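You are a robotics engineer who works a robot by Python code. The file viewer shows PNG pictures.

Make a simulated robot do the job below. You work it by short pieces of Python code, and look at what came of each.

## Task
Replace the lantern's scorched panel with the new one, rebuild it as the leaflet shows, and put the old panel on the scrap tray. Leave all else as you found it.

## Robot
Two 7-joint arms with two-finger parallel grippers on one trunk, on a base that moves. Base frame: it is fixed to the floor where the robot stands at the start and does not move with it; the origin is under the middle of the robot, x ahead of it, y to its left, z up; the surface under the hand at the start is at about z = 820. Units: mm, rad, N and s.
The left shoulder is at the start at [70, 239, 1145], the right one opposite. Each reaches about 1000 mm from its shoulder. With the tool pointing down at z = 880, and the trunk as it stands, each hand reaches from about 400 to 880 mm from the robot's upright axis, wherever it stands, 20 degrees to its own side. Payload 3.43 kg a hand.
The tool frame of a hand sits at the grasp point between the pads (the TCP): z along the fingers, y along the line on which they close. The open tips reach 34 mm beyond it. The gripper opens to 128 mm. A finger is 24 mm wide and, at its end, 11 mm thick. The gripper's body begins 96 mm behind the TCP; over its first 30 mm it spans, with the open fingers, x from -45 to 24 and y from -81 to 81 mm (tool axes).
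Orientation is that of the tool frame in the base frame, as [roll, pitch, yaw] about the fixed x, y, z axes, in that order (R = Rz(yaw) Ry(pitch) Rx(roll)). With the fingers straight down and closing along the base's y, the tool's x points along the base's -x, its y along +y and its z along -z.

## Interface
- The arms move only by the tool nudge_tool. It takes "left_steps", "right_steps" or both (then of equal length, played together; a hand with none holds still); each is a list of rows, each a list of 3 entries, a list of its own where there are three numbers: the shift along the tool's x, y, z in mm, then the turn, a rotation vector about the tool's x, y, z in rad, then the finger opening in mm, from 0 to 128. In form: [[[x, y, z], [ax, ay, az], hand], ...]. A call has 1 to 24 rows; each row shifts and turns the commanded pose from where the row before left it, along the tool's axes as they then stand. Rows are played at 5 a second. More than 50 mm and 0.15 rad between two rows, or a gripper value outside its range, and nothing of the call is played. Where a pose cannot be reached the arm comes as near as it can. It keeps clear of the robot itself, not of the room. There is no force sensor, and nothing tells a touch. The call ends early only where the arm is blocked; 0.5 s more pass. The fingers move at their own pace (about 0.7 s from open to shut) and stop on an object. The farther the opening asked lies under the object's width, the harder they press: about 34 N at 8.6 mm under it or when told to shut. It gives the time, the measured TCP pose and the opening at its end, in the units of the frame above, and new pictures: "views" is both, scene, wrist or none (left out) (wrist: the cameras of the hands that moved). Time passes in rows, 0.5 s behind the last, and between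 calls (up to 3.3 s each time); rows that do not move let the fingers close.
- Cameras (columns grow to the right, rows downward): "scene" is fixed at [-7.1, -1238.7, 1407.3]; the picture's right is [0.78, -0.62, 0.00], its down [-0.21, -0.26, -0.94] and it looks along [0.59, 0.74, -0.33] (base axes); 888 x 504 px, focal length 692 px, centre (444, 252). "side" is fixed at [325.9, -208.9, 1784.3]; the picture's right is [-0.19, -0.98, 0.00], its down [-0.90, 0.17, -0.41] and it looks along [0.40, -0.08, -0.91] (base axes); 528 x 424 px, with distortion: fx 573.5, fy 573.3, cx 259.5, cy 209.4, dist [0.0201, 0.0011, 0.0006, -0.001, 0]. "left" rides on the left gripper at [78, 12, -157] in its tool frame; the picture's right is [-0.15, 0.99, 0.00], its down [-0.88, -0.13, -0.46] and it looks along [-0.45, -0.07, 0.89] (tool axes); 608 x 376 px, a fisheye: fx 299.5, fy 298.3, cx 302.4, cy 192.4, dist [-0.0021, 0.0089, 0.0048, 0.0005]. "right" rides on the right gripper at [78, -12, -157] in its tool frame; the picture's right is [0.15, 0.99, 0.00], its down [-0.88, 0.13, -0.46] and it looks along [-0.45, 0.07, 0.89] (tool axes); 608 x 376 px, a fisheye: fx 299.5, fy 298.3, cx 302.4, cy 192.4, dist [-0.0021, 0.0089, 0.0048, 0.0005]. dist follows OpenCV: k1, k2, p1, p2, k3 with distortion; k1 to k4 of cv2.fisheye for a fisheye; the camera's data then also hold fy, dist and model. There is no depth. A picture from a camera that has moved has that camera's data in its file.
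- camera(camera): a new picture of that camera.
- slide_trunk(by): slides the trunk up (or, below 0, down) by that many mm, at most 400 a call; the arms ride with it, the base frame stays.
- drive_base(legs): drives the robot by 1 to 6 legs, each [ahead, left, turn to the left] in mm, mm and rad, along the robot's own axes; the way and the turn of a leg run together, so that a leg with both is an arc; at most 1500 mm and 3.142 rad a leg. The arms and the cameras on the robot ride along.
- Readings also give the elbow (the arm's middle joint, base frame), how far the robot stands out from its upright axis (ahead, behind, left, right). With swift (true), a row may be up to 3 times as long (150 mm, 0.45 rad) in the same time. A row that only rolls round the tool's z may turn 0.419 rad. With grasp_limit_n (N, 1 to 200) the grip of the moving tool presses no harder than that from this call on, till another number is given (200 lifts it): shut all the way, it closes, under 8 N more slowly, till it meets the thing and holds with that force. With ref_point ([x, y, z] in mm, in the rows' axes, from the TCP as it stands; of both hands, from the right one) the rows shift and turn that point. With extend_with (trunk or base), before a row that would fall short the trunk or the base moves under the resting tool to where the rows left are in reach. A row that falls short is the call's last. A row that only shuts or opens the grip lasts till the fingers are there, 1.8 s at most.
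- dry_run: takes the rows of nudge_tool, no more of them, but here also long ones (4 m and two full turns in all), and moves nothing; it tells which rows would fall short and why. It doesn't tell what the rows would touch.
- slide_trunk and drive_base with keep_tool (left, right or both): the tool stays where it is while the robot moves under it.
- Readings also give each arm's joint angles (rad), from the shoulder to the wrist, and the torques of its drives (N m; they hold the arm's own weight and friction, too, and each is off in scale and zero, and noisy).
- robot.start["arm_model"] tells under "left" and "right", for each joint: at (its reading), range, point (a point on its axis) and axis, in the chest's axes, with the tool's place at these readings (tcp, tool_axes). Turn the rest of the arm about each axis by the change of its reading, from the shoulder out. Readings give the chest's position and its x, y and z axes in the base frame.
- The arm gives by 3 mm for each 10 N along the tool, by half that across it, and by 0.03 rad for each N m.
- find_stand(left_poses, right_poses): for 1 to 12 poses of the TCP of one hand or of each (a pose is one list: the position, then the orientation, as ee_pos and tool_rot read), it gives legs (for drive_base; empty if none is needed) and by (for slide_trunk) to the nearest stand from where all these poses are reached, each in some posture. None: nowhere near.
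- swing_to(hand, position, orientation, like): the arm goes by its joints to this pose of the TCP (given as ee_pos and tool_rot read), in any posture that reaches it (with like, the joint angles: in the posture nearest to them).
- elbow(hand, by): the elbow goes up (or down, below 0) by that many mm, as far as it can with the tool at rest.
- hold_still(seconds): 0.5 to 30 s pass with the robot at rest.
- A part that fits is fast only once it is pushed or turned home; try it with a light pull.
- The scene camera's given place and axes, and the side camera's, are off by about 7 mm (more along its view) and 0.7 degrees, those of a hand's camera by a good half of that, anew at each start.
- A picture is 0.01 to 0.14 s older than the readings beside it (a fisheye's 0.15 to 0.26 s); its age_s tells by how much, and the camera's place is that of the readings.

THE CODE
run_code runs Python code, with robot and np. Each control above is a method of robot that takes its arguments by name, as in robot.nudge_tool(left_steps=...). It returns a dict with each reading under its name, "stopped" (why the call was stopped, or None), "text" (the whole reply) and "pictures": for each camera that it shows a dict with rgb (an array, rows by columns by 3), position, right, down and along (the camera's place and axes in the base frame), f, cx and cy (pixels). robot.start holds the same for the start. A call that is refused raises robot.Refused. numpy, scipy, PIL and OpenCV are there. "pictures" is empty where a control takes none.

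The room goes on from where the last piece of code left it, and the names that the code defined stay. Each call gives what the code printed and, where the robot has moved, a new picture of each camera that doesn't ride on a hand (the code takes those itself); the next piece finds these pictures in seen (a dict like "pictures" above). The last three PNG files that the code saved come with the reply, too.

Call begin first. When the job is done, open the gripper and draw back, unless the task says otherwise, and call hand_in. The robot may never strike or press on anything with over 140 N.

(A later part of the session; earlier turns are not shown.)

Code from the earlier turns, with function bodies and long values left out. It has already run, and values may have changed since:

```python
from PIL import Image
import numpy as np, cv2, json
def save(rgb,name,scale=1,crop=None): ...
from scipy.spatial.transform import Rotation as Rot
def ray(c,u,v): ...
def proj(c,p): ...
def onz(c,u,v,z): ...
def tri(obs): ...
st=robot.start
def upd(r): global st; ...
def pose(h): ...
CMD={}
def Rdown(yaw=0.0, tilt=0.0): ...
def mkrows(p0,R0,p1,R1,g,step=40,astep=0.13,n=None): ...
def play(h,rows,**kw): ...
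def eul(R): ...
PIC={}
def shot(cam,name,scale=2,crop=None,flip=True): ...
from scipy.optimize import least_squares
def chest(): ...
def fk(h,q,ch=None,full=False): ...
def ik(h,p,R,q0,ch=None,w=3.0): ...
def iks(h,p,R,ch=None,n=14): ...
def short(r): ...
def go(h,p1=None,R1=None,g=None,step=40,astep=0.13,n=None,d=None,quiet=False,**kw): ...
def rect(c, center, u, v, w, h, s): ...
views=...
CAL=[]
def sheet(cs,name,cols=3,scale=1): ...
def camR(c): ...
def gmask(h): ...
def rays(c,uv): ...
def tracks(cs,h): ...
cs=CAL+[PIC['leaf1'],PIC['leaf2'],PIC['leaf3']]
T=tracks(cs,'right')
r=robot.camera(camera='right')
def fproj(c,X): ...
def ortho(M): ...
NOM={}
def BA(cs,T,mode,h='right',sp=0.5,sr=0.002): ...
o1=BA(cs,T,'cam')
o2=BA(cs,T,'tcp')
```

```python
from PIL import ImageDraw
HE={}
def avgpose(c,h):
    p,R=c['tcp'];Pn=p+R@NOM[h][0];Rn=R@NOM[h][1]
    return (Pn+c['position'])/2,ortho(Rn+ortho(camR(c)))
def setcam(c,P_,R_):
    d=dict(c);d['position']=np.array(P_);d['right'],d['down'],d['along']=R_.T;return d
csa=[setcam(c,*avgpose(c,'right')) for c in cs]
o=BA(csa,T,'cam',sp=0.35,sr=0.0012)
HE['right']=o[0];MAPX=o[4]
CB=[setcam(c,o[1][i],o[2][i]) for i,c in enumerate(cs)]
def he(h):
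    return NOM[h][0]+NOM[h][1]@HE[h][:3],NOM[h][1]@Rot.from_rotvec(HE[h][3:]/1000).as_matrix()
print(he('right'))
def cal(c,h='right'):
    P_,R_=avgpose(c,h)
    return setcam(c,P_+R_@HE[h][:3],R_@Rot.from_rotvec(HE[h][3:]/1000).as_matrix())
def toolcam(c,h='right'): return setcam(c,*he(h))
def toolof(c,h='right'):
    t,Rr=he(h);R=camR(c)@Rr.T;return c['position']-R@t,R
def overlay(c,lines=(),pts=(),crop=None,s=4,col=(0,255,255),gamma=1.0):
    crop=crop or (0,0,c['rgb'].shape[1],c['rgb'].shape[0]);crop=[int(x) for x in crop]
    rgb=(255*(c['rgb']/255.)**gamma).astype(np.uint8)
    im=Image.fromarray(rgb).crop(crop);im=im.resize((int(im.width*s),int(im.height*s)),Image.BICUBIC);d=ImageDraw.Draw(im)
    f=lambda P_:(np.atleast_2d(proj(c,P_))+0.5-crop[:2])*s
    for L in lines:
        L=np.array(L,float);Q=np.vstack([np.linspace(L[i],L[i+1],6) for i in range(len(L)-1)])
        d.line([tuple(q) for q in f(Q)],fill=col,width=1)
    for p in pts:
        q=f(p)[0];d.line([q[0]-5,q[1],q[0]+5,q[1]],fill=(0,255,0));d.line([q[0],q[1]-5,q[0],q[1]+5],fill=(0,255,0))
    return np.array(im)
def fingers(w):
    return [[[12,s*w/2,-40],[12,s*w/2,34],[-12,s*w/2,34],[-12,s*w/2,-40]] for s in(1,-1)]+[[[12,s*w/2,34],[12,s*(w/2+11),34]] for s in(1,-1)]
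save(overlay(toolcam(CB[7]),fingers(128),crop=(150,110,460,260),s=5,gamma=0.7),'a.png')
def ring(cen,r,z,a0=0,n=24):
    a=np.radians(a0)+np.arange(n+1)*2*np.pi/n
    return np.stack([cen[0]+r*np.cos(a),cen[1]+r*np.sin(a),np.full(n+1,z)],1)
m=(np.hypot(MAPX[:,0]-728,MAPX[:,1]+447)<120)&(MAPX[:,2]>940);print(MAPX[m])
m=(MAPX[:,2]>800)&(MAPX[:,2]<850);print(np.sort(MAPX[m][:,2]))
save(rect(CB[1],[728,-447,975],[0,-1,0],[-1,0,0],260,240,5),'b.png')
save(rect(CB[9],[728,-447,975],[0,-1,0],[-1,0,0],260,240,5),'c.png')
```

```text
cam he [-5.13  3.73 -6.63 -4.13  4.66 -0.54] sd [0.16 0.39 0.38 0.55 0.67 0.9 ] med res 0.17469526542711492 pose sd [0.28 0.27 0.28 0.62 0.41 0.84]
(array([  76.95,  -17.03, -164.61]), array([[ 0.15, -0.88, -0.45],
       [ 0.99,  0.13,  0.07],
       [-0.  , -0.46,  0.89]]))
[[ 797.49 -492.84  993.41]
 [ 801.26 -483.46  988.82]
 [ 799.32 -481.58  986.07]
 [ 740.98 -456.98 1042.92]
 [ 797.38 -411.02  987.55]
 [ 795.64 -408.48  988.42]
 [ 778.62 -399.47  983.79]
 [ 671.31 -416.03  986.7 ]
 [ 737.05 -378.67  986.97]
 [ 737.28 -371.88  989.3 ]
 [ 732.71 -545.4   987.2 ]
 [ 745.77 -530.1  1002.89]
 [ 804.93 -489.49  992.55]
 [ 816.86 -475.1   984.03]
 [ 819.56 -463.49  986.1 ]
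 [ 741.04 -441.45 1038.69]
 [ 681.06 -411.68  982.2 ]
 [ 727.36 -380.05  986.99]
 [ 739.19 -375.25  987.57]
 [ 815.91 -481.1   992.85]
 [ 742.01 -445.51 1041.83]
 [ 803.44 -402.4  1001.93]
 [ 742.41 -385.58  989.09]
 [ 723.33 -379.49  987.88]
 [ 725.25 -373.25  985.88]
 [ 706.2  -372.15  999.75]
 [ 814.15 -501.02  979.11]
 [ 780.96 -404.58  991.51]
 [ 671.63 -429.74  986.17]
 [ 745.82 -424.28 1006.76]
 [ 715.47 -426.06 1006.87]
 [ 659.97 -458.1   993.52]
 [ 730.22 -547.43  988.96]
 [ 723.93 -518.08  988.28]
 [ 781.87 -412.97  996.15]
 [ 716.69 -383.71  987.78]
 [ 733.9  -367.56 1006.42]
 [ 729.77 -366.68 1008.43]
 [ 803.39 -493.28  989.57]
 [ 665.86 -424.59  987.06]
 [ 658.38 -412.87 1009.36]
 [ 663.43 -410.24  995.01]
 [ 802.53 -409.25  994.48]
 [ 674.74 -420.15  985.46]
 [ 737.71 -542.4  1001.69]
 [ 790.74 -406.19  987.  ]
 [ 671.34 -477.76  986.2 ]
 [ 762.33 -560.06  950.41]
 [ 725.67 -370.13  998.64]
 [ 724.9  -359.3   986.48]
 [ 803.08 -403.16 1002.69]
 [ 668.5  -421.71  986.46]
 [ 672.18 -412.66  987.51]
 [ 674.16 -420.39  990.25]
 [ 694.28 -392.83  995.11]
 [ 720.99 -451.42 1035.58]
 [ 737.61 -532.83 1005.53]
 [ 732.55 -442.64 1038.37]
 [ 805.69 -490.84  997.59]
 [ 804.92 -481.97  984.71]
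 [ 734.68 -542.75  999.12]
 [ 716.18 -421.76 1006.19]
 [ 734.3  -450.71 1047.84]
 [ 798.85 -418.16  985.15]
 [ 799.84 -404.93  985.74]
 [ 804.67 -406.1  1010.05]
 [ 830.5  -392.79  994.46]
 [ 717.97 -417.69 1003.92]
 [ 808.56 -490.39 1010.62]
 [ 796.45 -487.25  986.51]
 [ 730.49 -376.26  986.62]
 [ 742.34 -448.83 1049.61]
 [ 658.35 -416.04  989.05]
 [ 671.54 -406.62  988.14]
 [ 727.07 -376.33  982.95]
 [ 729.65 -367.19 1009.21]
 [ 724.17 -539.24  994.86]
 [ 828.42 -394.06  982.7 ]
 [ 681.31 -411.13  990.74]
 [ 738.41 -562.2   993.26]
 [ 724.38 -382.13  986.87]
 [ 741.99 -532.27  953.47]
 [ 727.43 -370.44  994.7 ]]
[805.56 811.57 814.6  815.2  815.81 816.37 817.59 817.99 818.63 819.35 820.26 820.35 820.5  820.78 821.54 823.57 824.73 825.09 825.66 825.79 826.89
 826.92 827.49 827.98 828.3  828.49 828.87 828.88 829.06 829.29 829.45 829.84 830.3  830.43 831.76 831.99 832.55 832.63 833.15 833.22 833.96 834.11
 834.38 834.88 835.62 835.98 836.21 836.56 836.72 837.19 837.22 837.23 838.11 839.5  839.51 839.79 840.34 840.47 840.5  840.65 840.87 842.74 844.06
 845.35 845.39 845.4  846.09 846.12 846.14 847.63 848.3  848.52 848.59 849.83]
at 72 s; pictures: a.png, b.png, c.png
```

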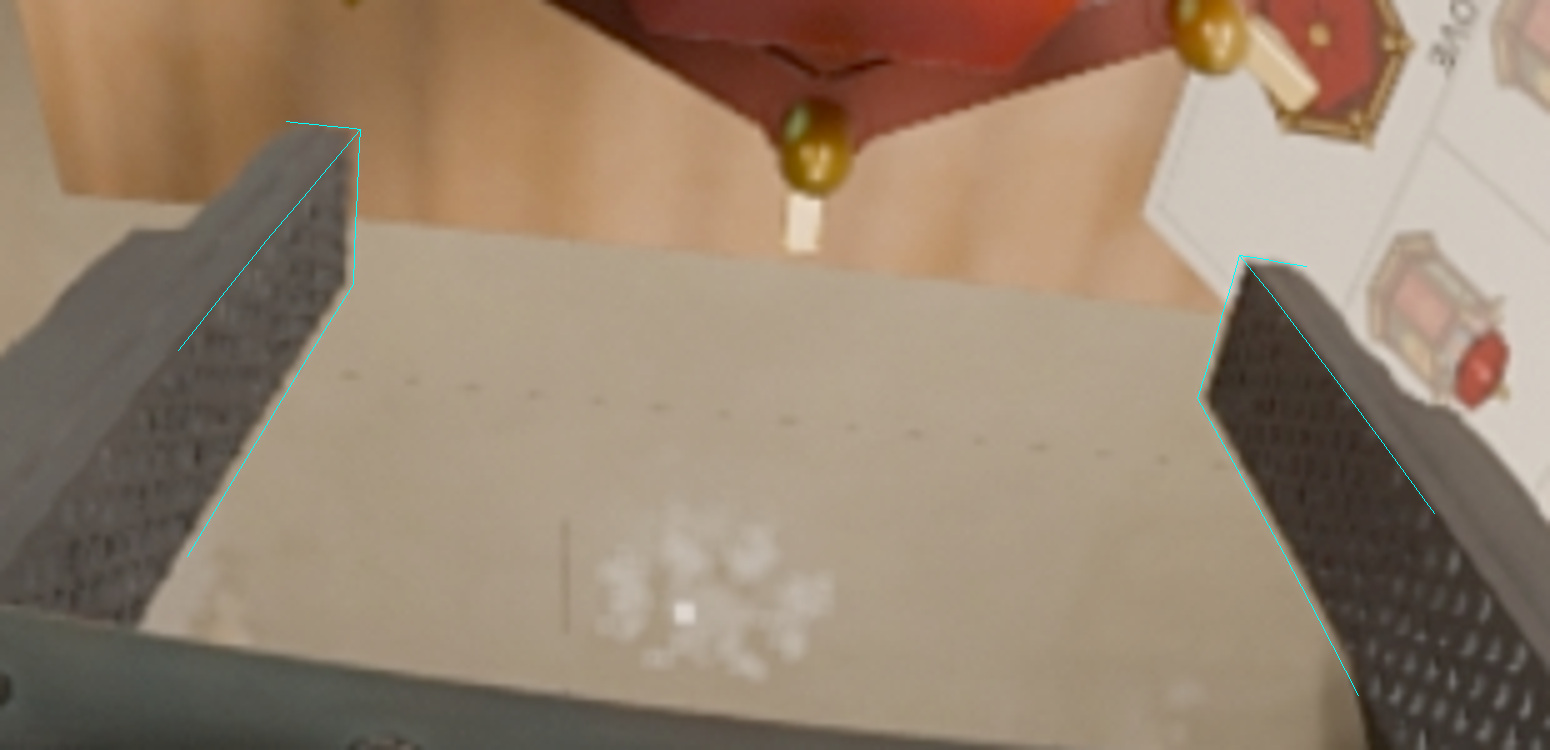

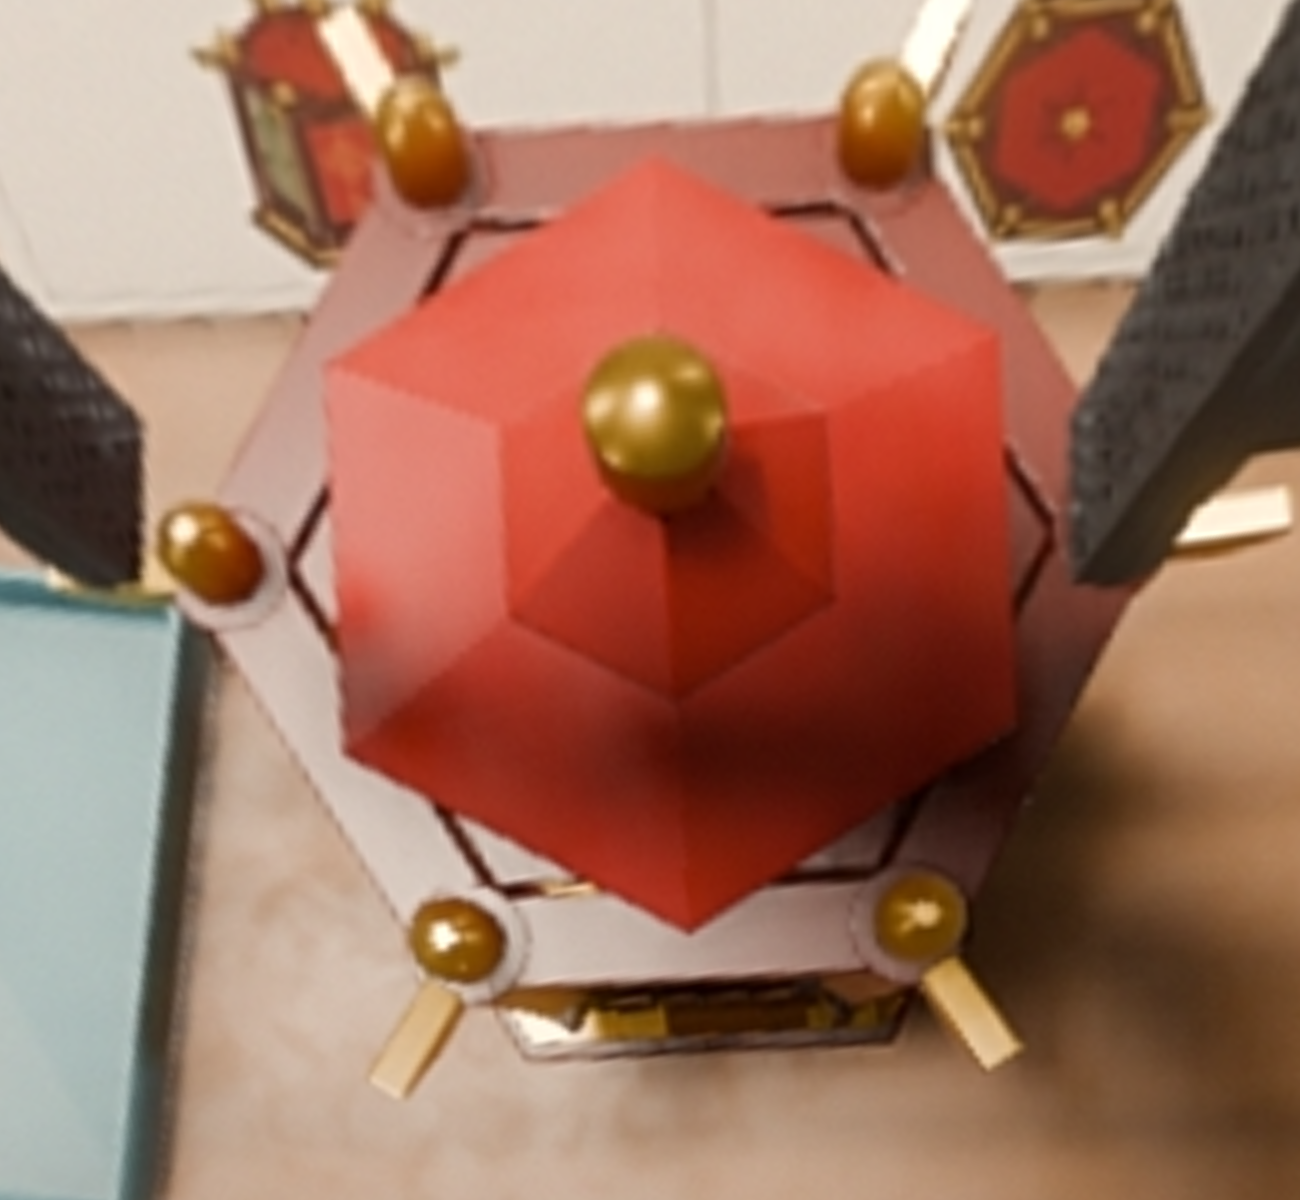

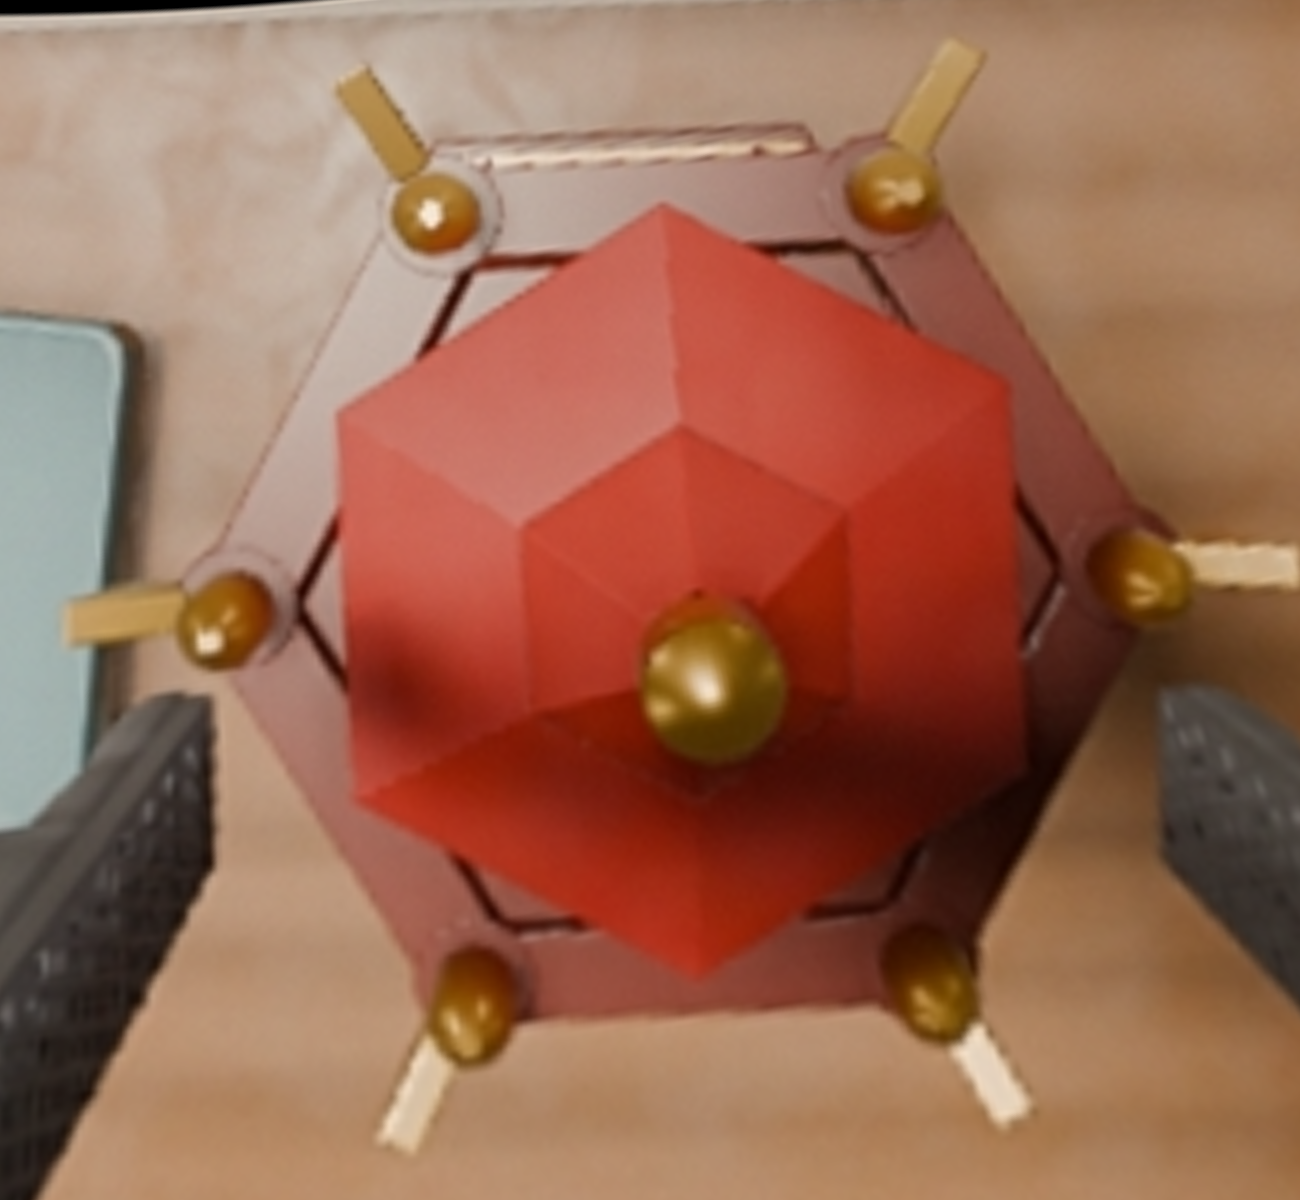

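```python
def r2p(c,cen,u,v,W,H,s,uu=(0,-1,0),vv=(-1,0,0)):
    return (c,)+tuple(proj(c,np.array(cen,float)+(u-W/2)/s*np.array(uu)+(v-H/2)/s*np.array(vv)))
def t2(a,b):
    p,e=tri([r2p(CB[1],[728,-447,975],*a,1300,1200,5),r2p(CB[9],[728,-447,975],*b,1300,1200,5)]);print(p,e);return p
print('roof');rv=[t2(a,b) for a,b in[((655,156),(664,201)),((996,333),(1010,382)),((1016,722),(1027,772)),((692,935),(702,980)),((344,752),(357,802)),((324,367),(336,412))]];print(np.mean(rv,0))
print('gap');gv=[t2(a,b) for a,b in[((470,224),(472,265)),((845,208),(853,249)),((1052,528),(1060,571)),((880,868),(892,910)),((500,887),(502,925)),((290,570),(299,609))]];print(np.mean(gv,0))
print('knob');t2((655,410),(714,688))
print('caps');cv_=[t2(a,b) for a,b in[((420,122),(434,212)),((882,105),(896,190)),((920,916),(934,1002)),((455,940),(470,1024)),((203,546),(218,628))]]
from scipy.ndimage import map_coordinates,gaussian_filter
def edgefit(cams,model,x0,rng=(4,2.5,1.5),prior=None,masks=None,verbose=True,thr=4,sig=0.6):
    # model(x,c)-> (pts Nx3, tangents Nx3)
    x=np.array(x0,float)
    ims=[gaussian_filter(np.sqrt(c['rgb'].astype(float)/255)*255,(sig,sig,0)) for c in cams]
    for R_ in rng:
        obs=[]
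        for k,(c,im) in enumerate(zip(cams,ims)):
            Pt,Tn=model(x,c);q=np.atleast_2d(proj(c,Pt));q2=np.atleast_2d(proj(c,Pt+0.1*Tn));t=q2-q;t/=np.linalg.norm(t,axis=1,keepdims=True)+1e-12;n=t[:,::-1]*[1,-1]
            s=np.arange(-R_-0.25,R_+0.26,0.25);Q=q[:,None]+s[None,:,None]*n[:,None]
            V=np.stack([map_coordinates(im[...,j],[Q[...,1],Q[...,0]],order=3,mode='nearest') for j in range(3)],-1)
            G=np.linalg.norm(V[:,2:]-V[:,:-2],axis=2)*2;ss=s[1:-1];a=G.argmax(1);ii=np.arange(len(a))
            ok=(a>0)&(a<len(ss)-1)&(G[ii,a]>thr)&(q[:,0]>3)&(q[:,0]<im.shape[1]-4)&(q[:,1]>3)&(q[:,1]<im.shape[0]-4)
            if masks is not None:
                M=masks[k] if isinstance(masks,list) else masks
                ok&=M[np.clip(q[:,1],0,M.shape[0]-1).astype(int),np.clip(q[:,0],0,M.shape[1]-1).astype(int)]>0
            a=np.clip(a,1,len(ss)-2);den=G[ii,a-1]-2*G[ii,a]+G[ii,a+1]
            off=ss[a]+0.25*np.clip(0.5*(G[ii,a-1]-G[ii,a+1])/np.where(den<0,den,-1),-1,1)
            obs.append((ok,q+off[:,None]*n,n))
        def f(x):
            r_=[np.sum((np.atleast_2d(proj(c,model(x,c)[0]))-o[1])*o[2],1)[o[0]] for c,o in zip(cams,obs)]
            return np.concatenate(r_+([prior(x)] if prior else []))
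        s=least_squares(f,x,loss='cauchy',f_scale=0.4);x=s.x
    if verbose:
        try: sd=np.sqrt(np.diag(np.linalg.inv(s.jac.T@s.jac)))*0.5
        except: sd=None
        print('fit',x,'n',len(s.fun),'med',np.median(np.abs(s.fun)).round(2),'sd',sd)
    return x
def hexpts(cen,r,z,a0,fr=np.linspace(0.08,0.92,14),sides=range(6)):
    V=ring(cen,r,z,a0,6);Pt=[];Tn=[]
    for i in sides:
        for f in fr: Pt.append(V[i]*(1-f)+V[i+1]*f);Tn.append(V[i+1]-V[i])
    Tn=np.array(Tn);return np.array(Pt),Tn/np.linalg.norm(Tn,axis=1,keepdims=True)
def sphpts(cen,r,c,n=24):
    d=np.array(cen)-c['position'];D=np.linalg.norm(d);d/=D;a=np.cross(d,[0.3,1,0.1]);a/=np.linalg.norm(a);b=np.cross(d,a)
    t=np.arange(n)*2*np.pi/n;rr=r*D/np.sqrt(D*D-r*r)
    return cen+rr*(np.outer(np.cos(t),a)+np.outer(np.sin(t),b)),-np.outer(np.sin(t),a)+np.outer(np.cos(t),b)
GM=gmask('right');cams=CB[:15]
m=np.mean(rv,0)
xr=edgefit(cams,lambda x,c:hexpts(x[:2],x[3],x[2],x[4]),[m[0],m[1],m[2],np.mean(np.linalg.norm(rv-m,axis=1)),2.7],masks=GM)
m=np.mean(gv,0)
xo=edgefit(cams,lambda x,c:hexpts(x[:2],x[3],x[2],x[4],np.linspace(.2,.8,12)),[m[0],m[1],m[2],94,32.7],masks=GM)
```

```text
roof
[ 807.65 -448.76  989.46] [array([ 0., -0.]), array([ 0., -0.])]
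[ 773.38 -513.58  991.06] [array([-0.4,  0.1]), array([-0.4, -0. ])]
[ 699.85 -517.02  991.25] [array([-0.1,  0. ]), array([-0.1, -0. ])]
[ 659.81 -455.87  989.77] [array([-0.1,  0. ]), array([-0.1,  0. ])]
[ 694.18 -390.49  991.36] [array([-0.2, -0. ]), array([-0.2,  0. ])]
[ 767.54 -386.25  989.67] [array([-0.2, -0. ]), array([-0.2,  0. ])]
[ 733.74 -451.99  990.43]
gap
[ 795.56 -412.78  987.91] [array([ 0.6, -0. ]), array([ 0.7, -0. ])]
[ 798.51 -484.92  988.24] [array([ 0., -0.]), array([0., 0.])]
[ 737.24 -524.19  988.95] [array([ 0., -0.]), array([0., 0.])]
[ 672.67 -491.85  988.97] [array([-0.4,  0. ]), array([-0.3, -0. ])]
[ 669.1  -418.42  987.11] [array([ 0.6, -0. ]), array([ 0.5, -0.1])]
[ 729.67 -379.05  987.78] [array([-0., -0.]), array([-0.1,  0. ])]
[ 733.79 -451.87  988.16]
knob
[ 733.72 -451.98 1046.37] [array([-0.1,  0. ]), array([-0.1,  0. ])]
caps
[ 805.61 -406.58 1002.31] [array([ 0.4, -0. ]), array([ 0.5, -0. ])]
[ 809.58 -490.39 1000.93] [array([ 0.3, -0. ]), array([0.3, 0. ])]
[ 662.2  -497.14 1001.74] [array([ 0.4, -0. ]), array([0.3, 0. ])]
[ 657.92 -412.85 1001.14] [array([0.3, 0. ]), array([ 0.3, -0. ])]
[ 729.72 -366.84 1000.4 ] [array([0.3, 0. ]), array([ 0.3, -0. ])]
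fit [ 733.72 -451.94  990.     74.06    2.72] n 985 med 0.25 sd [0.04 0.04 0.14 0.05 0.08]
fit [ 733.69 -451.75  986.57   94.97   32.57] n 875 med 0.25 sd [0.05 0.05 0.13 0.05 0.1 ]
at 72 s; pictures: none, as the robot has not moved
```

```python
LC=np.array([733.7,-451.8]);LA=32.6
go('right',[560,-760,1200],Rdown(0,0))
print(st['right_joint angles'],st['left_joint angles'],st['chest position'])
q=st['left_joint angles']
for p,y,t in [([660,-455,1150],-90,0),([660,-455,1000],-90,0),([660,-455,1000],90,0),([555,280,960],90,0),([555,280,960],-90,0),([555,280,960],0,0),([600,-330,960],-45,55),([680,-220,870],0,0),([800,-300,1130],0,10)]:
    o=ik('left',np.array(p,float),Rdown(y,t),q);print(p,y,t,o[0],round(o[1],1),round(o[2],2),fk('left',o[0],None,True)[2][3])
```

```text
right at [ 561.8 -758.9 1195.6] err [ 1.8  1.1 -4.4] rot err(deg) [0.15 0.   0.03] w 127.9
[2.037, 1.278, -1.7, 1.77, -1.372, 1.85, -2.628] [2.225, 1.014, -1.646, 1.962, -1.056, 1.874, -2.126] [53.8, -250.6, 1267.0]
[660, -455, 1150] -90 0 [ 1.71 -0.14 -1.45  1.38 -1.57  1.65 -3.  ] 87.1 0.0 [ 534.71 -101.34 1330.05]
[660, -455, 1000] -90 0 [ 1.68 -0.16 -1.81  1.39 -1.57  1.29 -3.  ] 76.9 0.0 [ 535.98 -109.62 1303.34]
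[660, -455, 1000] 90 0 [ 1.59 -0.25 -1.71  1.02 -1.48  1.46 -0.31] 0.0 0.15 [ 527.12 -145.89 1270.73]
[555, 280, 960] 90 0 [ 1.33  1.35 -1.48  1.82 -1.66  1.45 -1.1 ] 0.0 0.56 [ 242.53  401.59 1240.04]
[555, 280, 960] -90 0 [ 1.98  1.04 -2.57  2.27 -2.22  1.16 -3.  ] 189.7 0.0 [ 343.32  351.51 1334.  ]
[555, 280, 960] 0 0 [ 1.36  1.35 -1.51  1.82 -1.65  1.44 -2.67] 0.0 0.33 [ 242.93  401.61 1242.25]
[600, -330, 960] -45 55 [ 1.02  0.44 -1.47  2.16 -2.83  1.12 -2.14] 0.1 0.03 [ 463.72  142.91 1059.39]
[680, -220, 870] 0 0 [ 1.42  0.27 -1.77  1.45 -1.69  1.31 -1.93] 0.0 0.67 [ 535.45   72.35 1195.27]
[800, -300, 1130] 0 10 [ 1.79 -0.   -1.72  0.97 -1.45  1.47 -2.18] 0.0 0.4 [ 539.2   -43.18 1353.96]
at 74 s; pictures: scene, side
```

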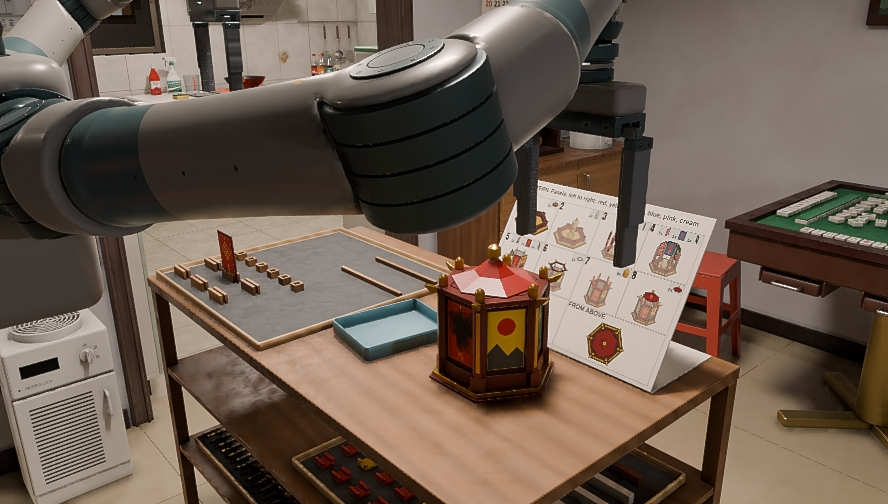

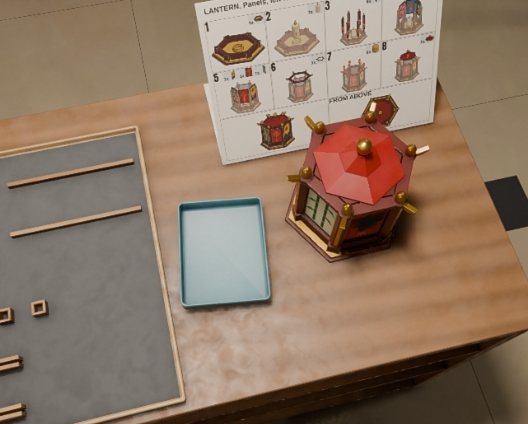

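```python
CMD.clear()
def settle(): upd(robot.hold_still(seconds=0.5))
viewsL=[([700,-250,1150],0,10),([760,-330,1140],-20,25),([720,-400,1120],30,10),([680,-440,1110],90,0),([700,-330,1120],90,0),([720,-330,1140],150,0),([720,-250,1130],180,0),([680,-200,1000],60,0),([680,-100,1000],0,0),([620,100,1000],0,0),([600,200,1030],45,0),([555,230,1030],90,0),([555,280,1030],135,0),([555,280,1030],180,0),([540,280,1040],0,0)]
CALL=[]
for i,(p,y,t) in enumerate(viewsL):
    go('left',p,Rdown(y,t),quiet=True)
    settle()
    c=shot('left','calL%d'%i,0);CALL.append(c)
sheet(CALL,'a.png')
```

```text
at 118 s; pictures: scene, side, a.png
```

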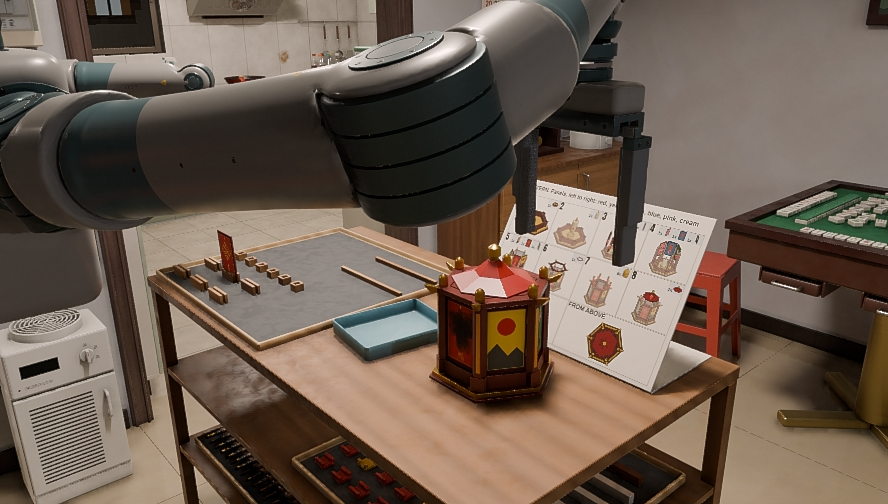

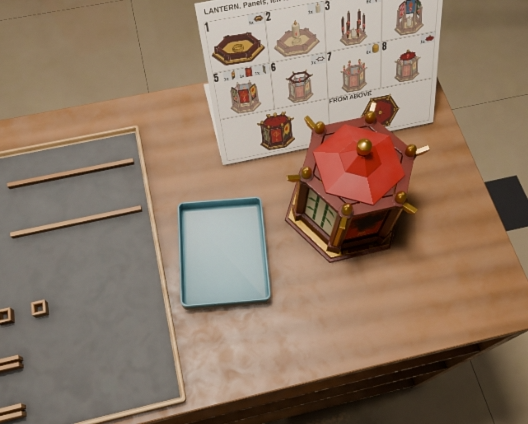

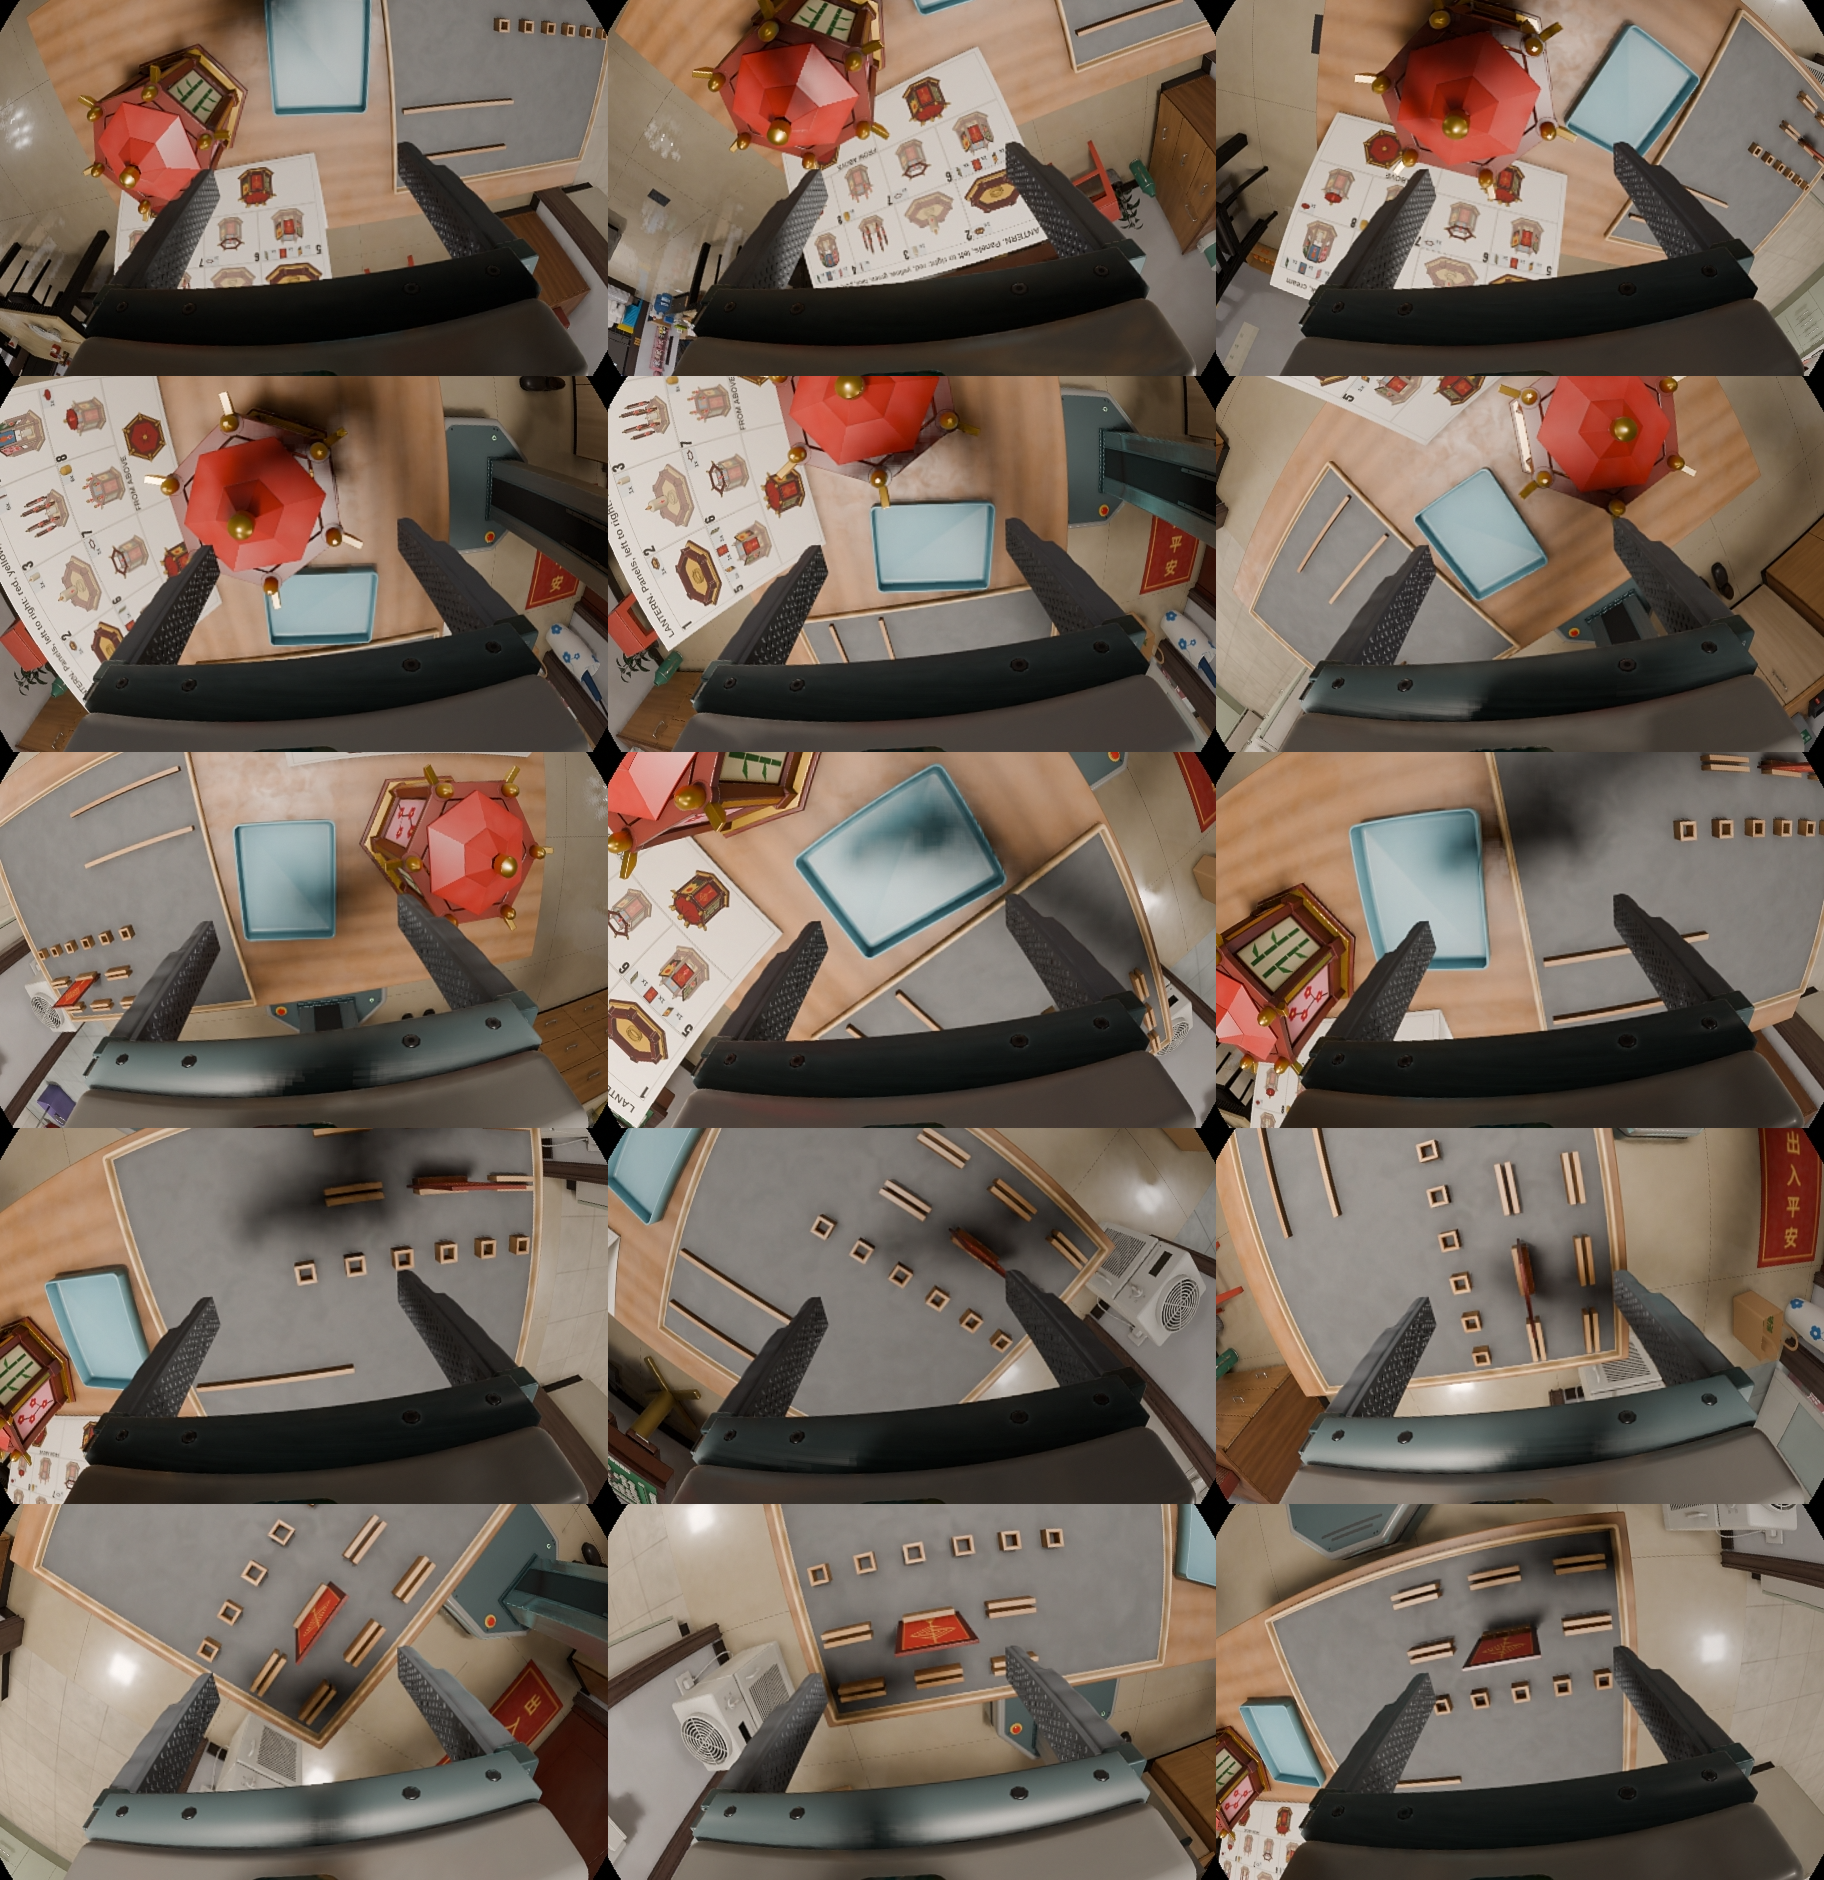

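```python
NOM['left']=(np.array([78,12,-157.]),Rot.from_matrix([ortho(c['tcp'][1].T@camR(c)) for c in CALL]).mean().as_matrix())
_g=gmask
def gmask(h):
    if h=='right': return _g('right')
    m=np.full((376,608),255,np.uint8)
    poly=np.array([[60,376],[85,310],[125,250],[175,185],[212,163],[226,170],[224,200],[185,280],[425,255],[393,172],[392,138],[412,136],[450,155],[515,228],[545,255],[600,360],[600,376]])
    cv2.fillPoly(m,[poly.astype(np.int32)],0)
    yy,xx=np.mgrid[:376,:608];m[np.hypot(xx-302,yy-192)>320]=0
    return cv2.erode(m,np.ones((7,7),np.uint8))
GML=gmask('left')
csl=[setcam(c,*avgpose(c,'left')) for c in CALL]
TL=tracks(csl,'left');print(len(TL),np.bincount([x[0] for t in TL for x in t]))
o=BA(csl,TL,'cam','left',sp=0.35,sr=0.0012);HE['left']=o[0];print(he('left'))
CBL=[setcam(c,o[1][i],o[2][i]) for i,c in enumerate(csl)];MAPL=o[4]
edgefit(CBL[:7],lambda x,c:hexpts(x[:2],x[3],x[2],x[4]),xr,masks=GML)
save(overlay(toolcam(CBL[12],'left'),fingers(128),crop=(150,110,460,260),s=5,gamma=0.7),'a.png')
save(overlay(CBL[8],crop=(0,110,180,330),s=6,gamma=0.7),'b.png')
save(np.hstack([overlay(CBL[13],crop=(200,60,440,210),s=4,gamma=0.7),overlay(CBL[14],crop=(170,50,410,200),s=4,gamma=0.7)]),'c.png')
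```

```text
235 [ 76 143  84  96 140  30  14  79  29  38  15  25  13  16  30]
cam he [-1.35 -3.21  1.93 -1.5  -3.49 -3.19] sd [0.27 0.76 1.2  0.73 0.68 0.81] med res 0.13546895139313841 pose sd [0.12 0.1  0.18 0.47 0.58 0.56]
(array([  80.16,   10.95, -153.82]), array([[-0.15, -0.88, -0.45],
       [ 0.99, -0.13, -0.07],
       [ 0.  , -0.46,  0.89]]))
fit [ 734.54 -451.79  987.15   74.1     2.72] n 447 med 0.31 sd [0.07 0.07 0.15 0.06 0.13]
at 118 s; pictures: a.png, b.png, c.png
```

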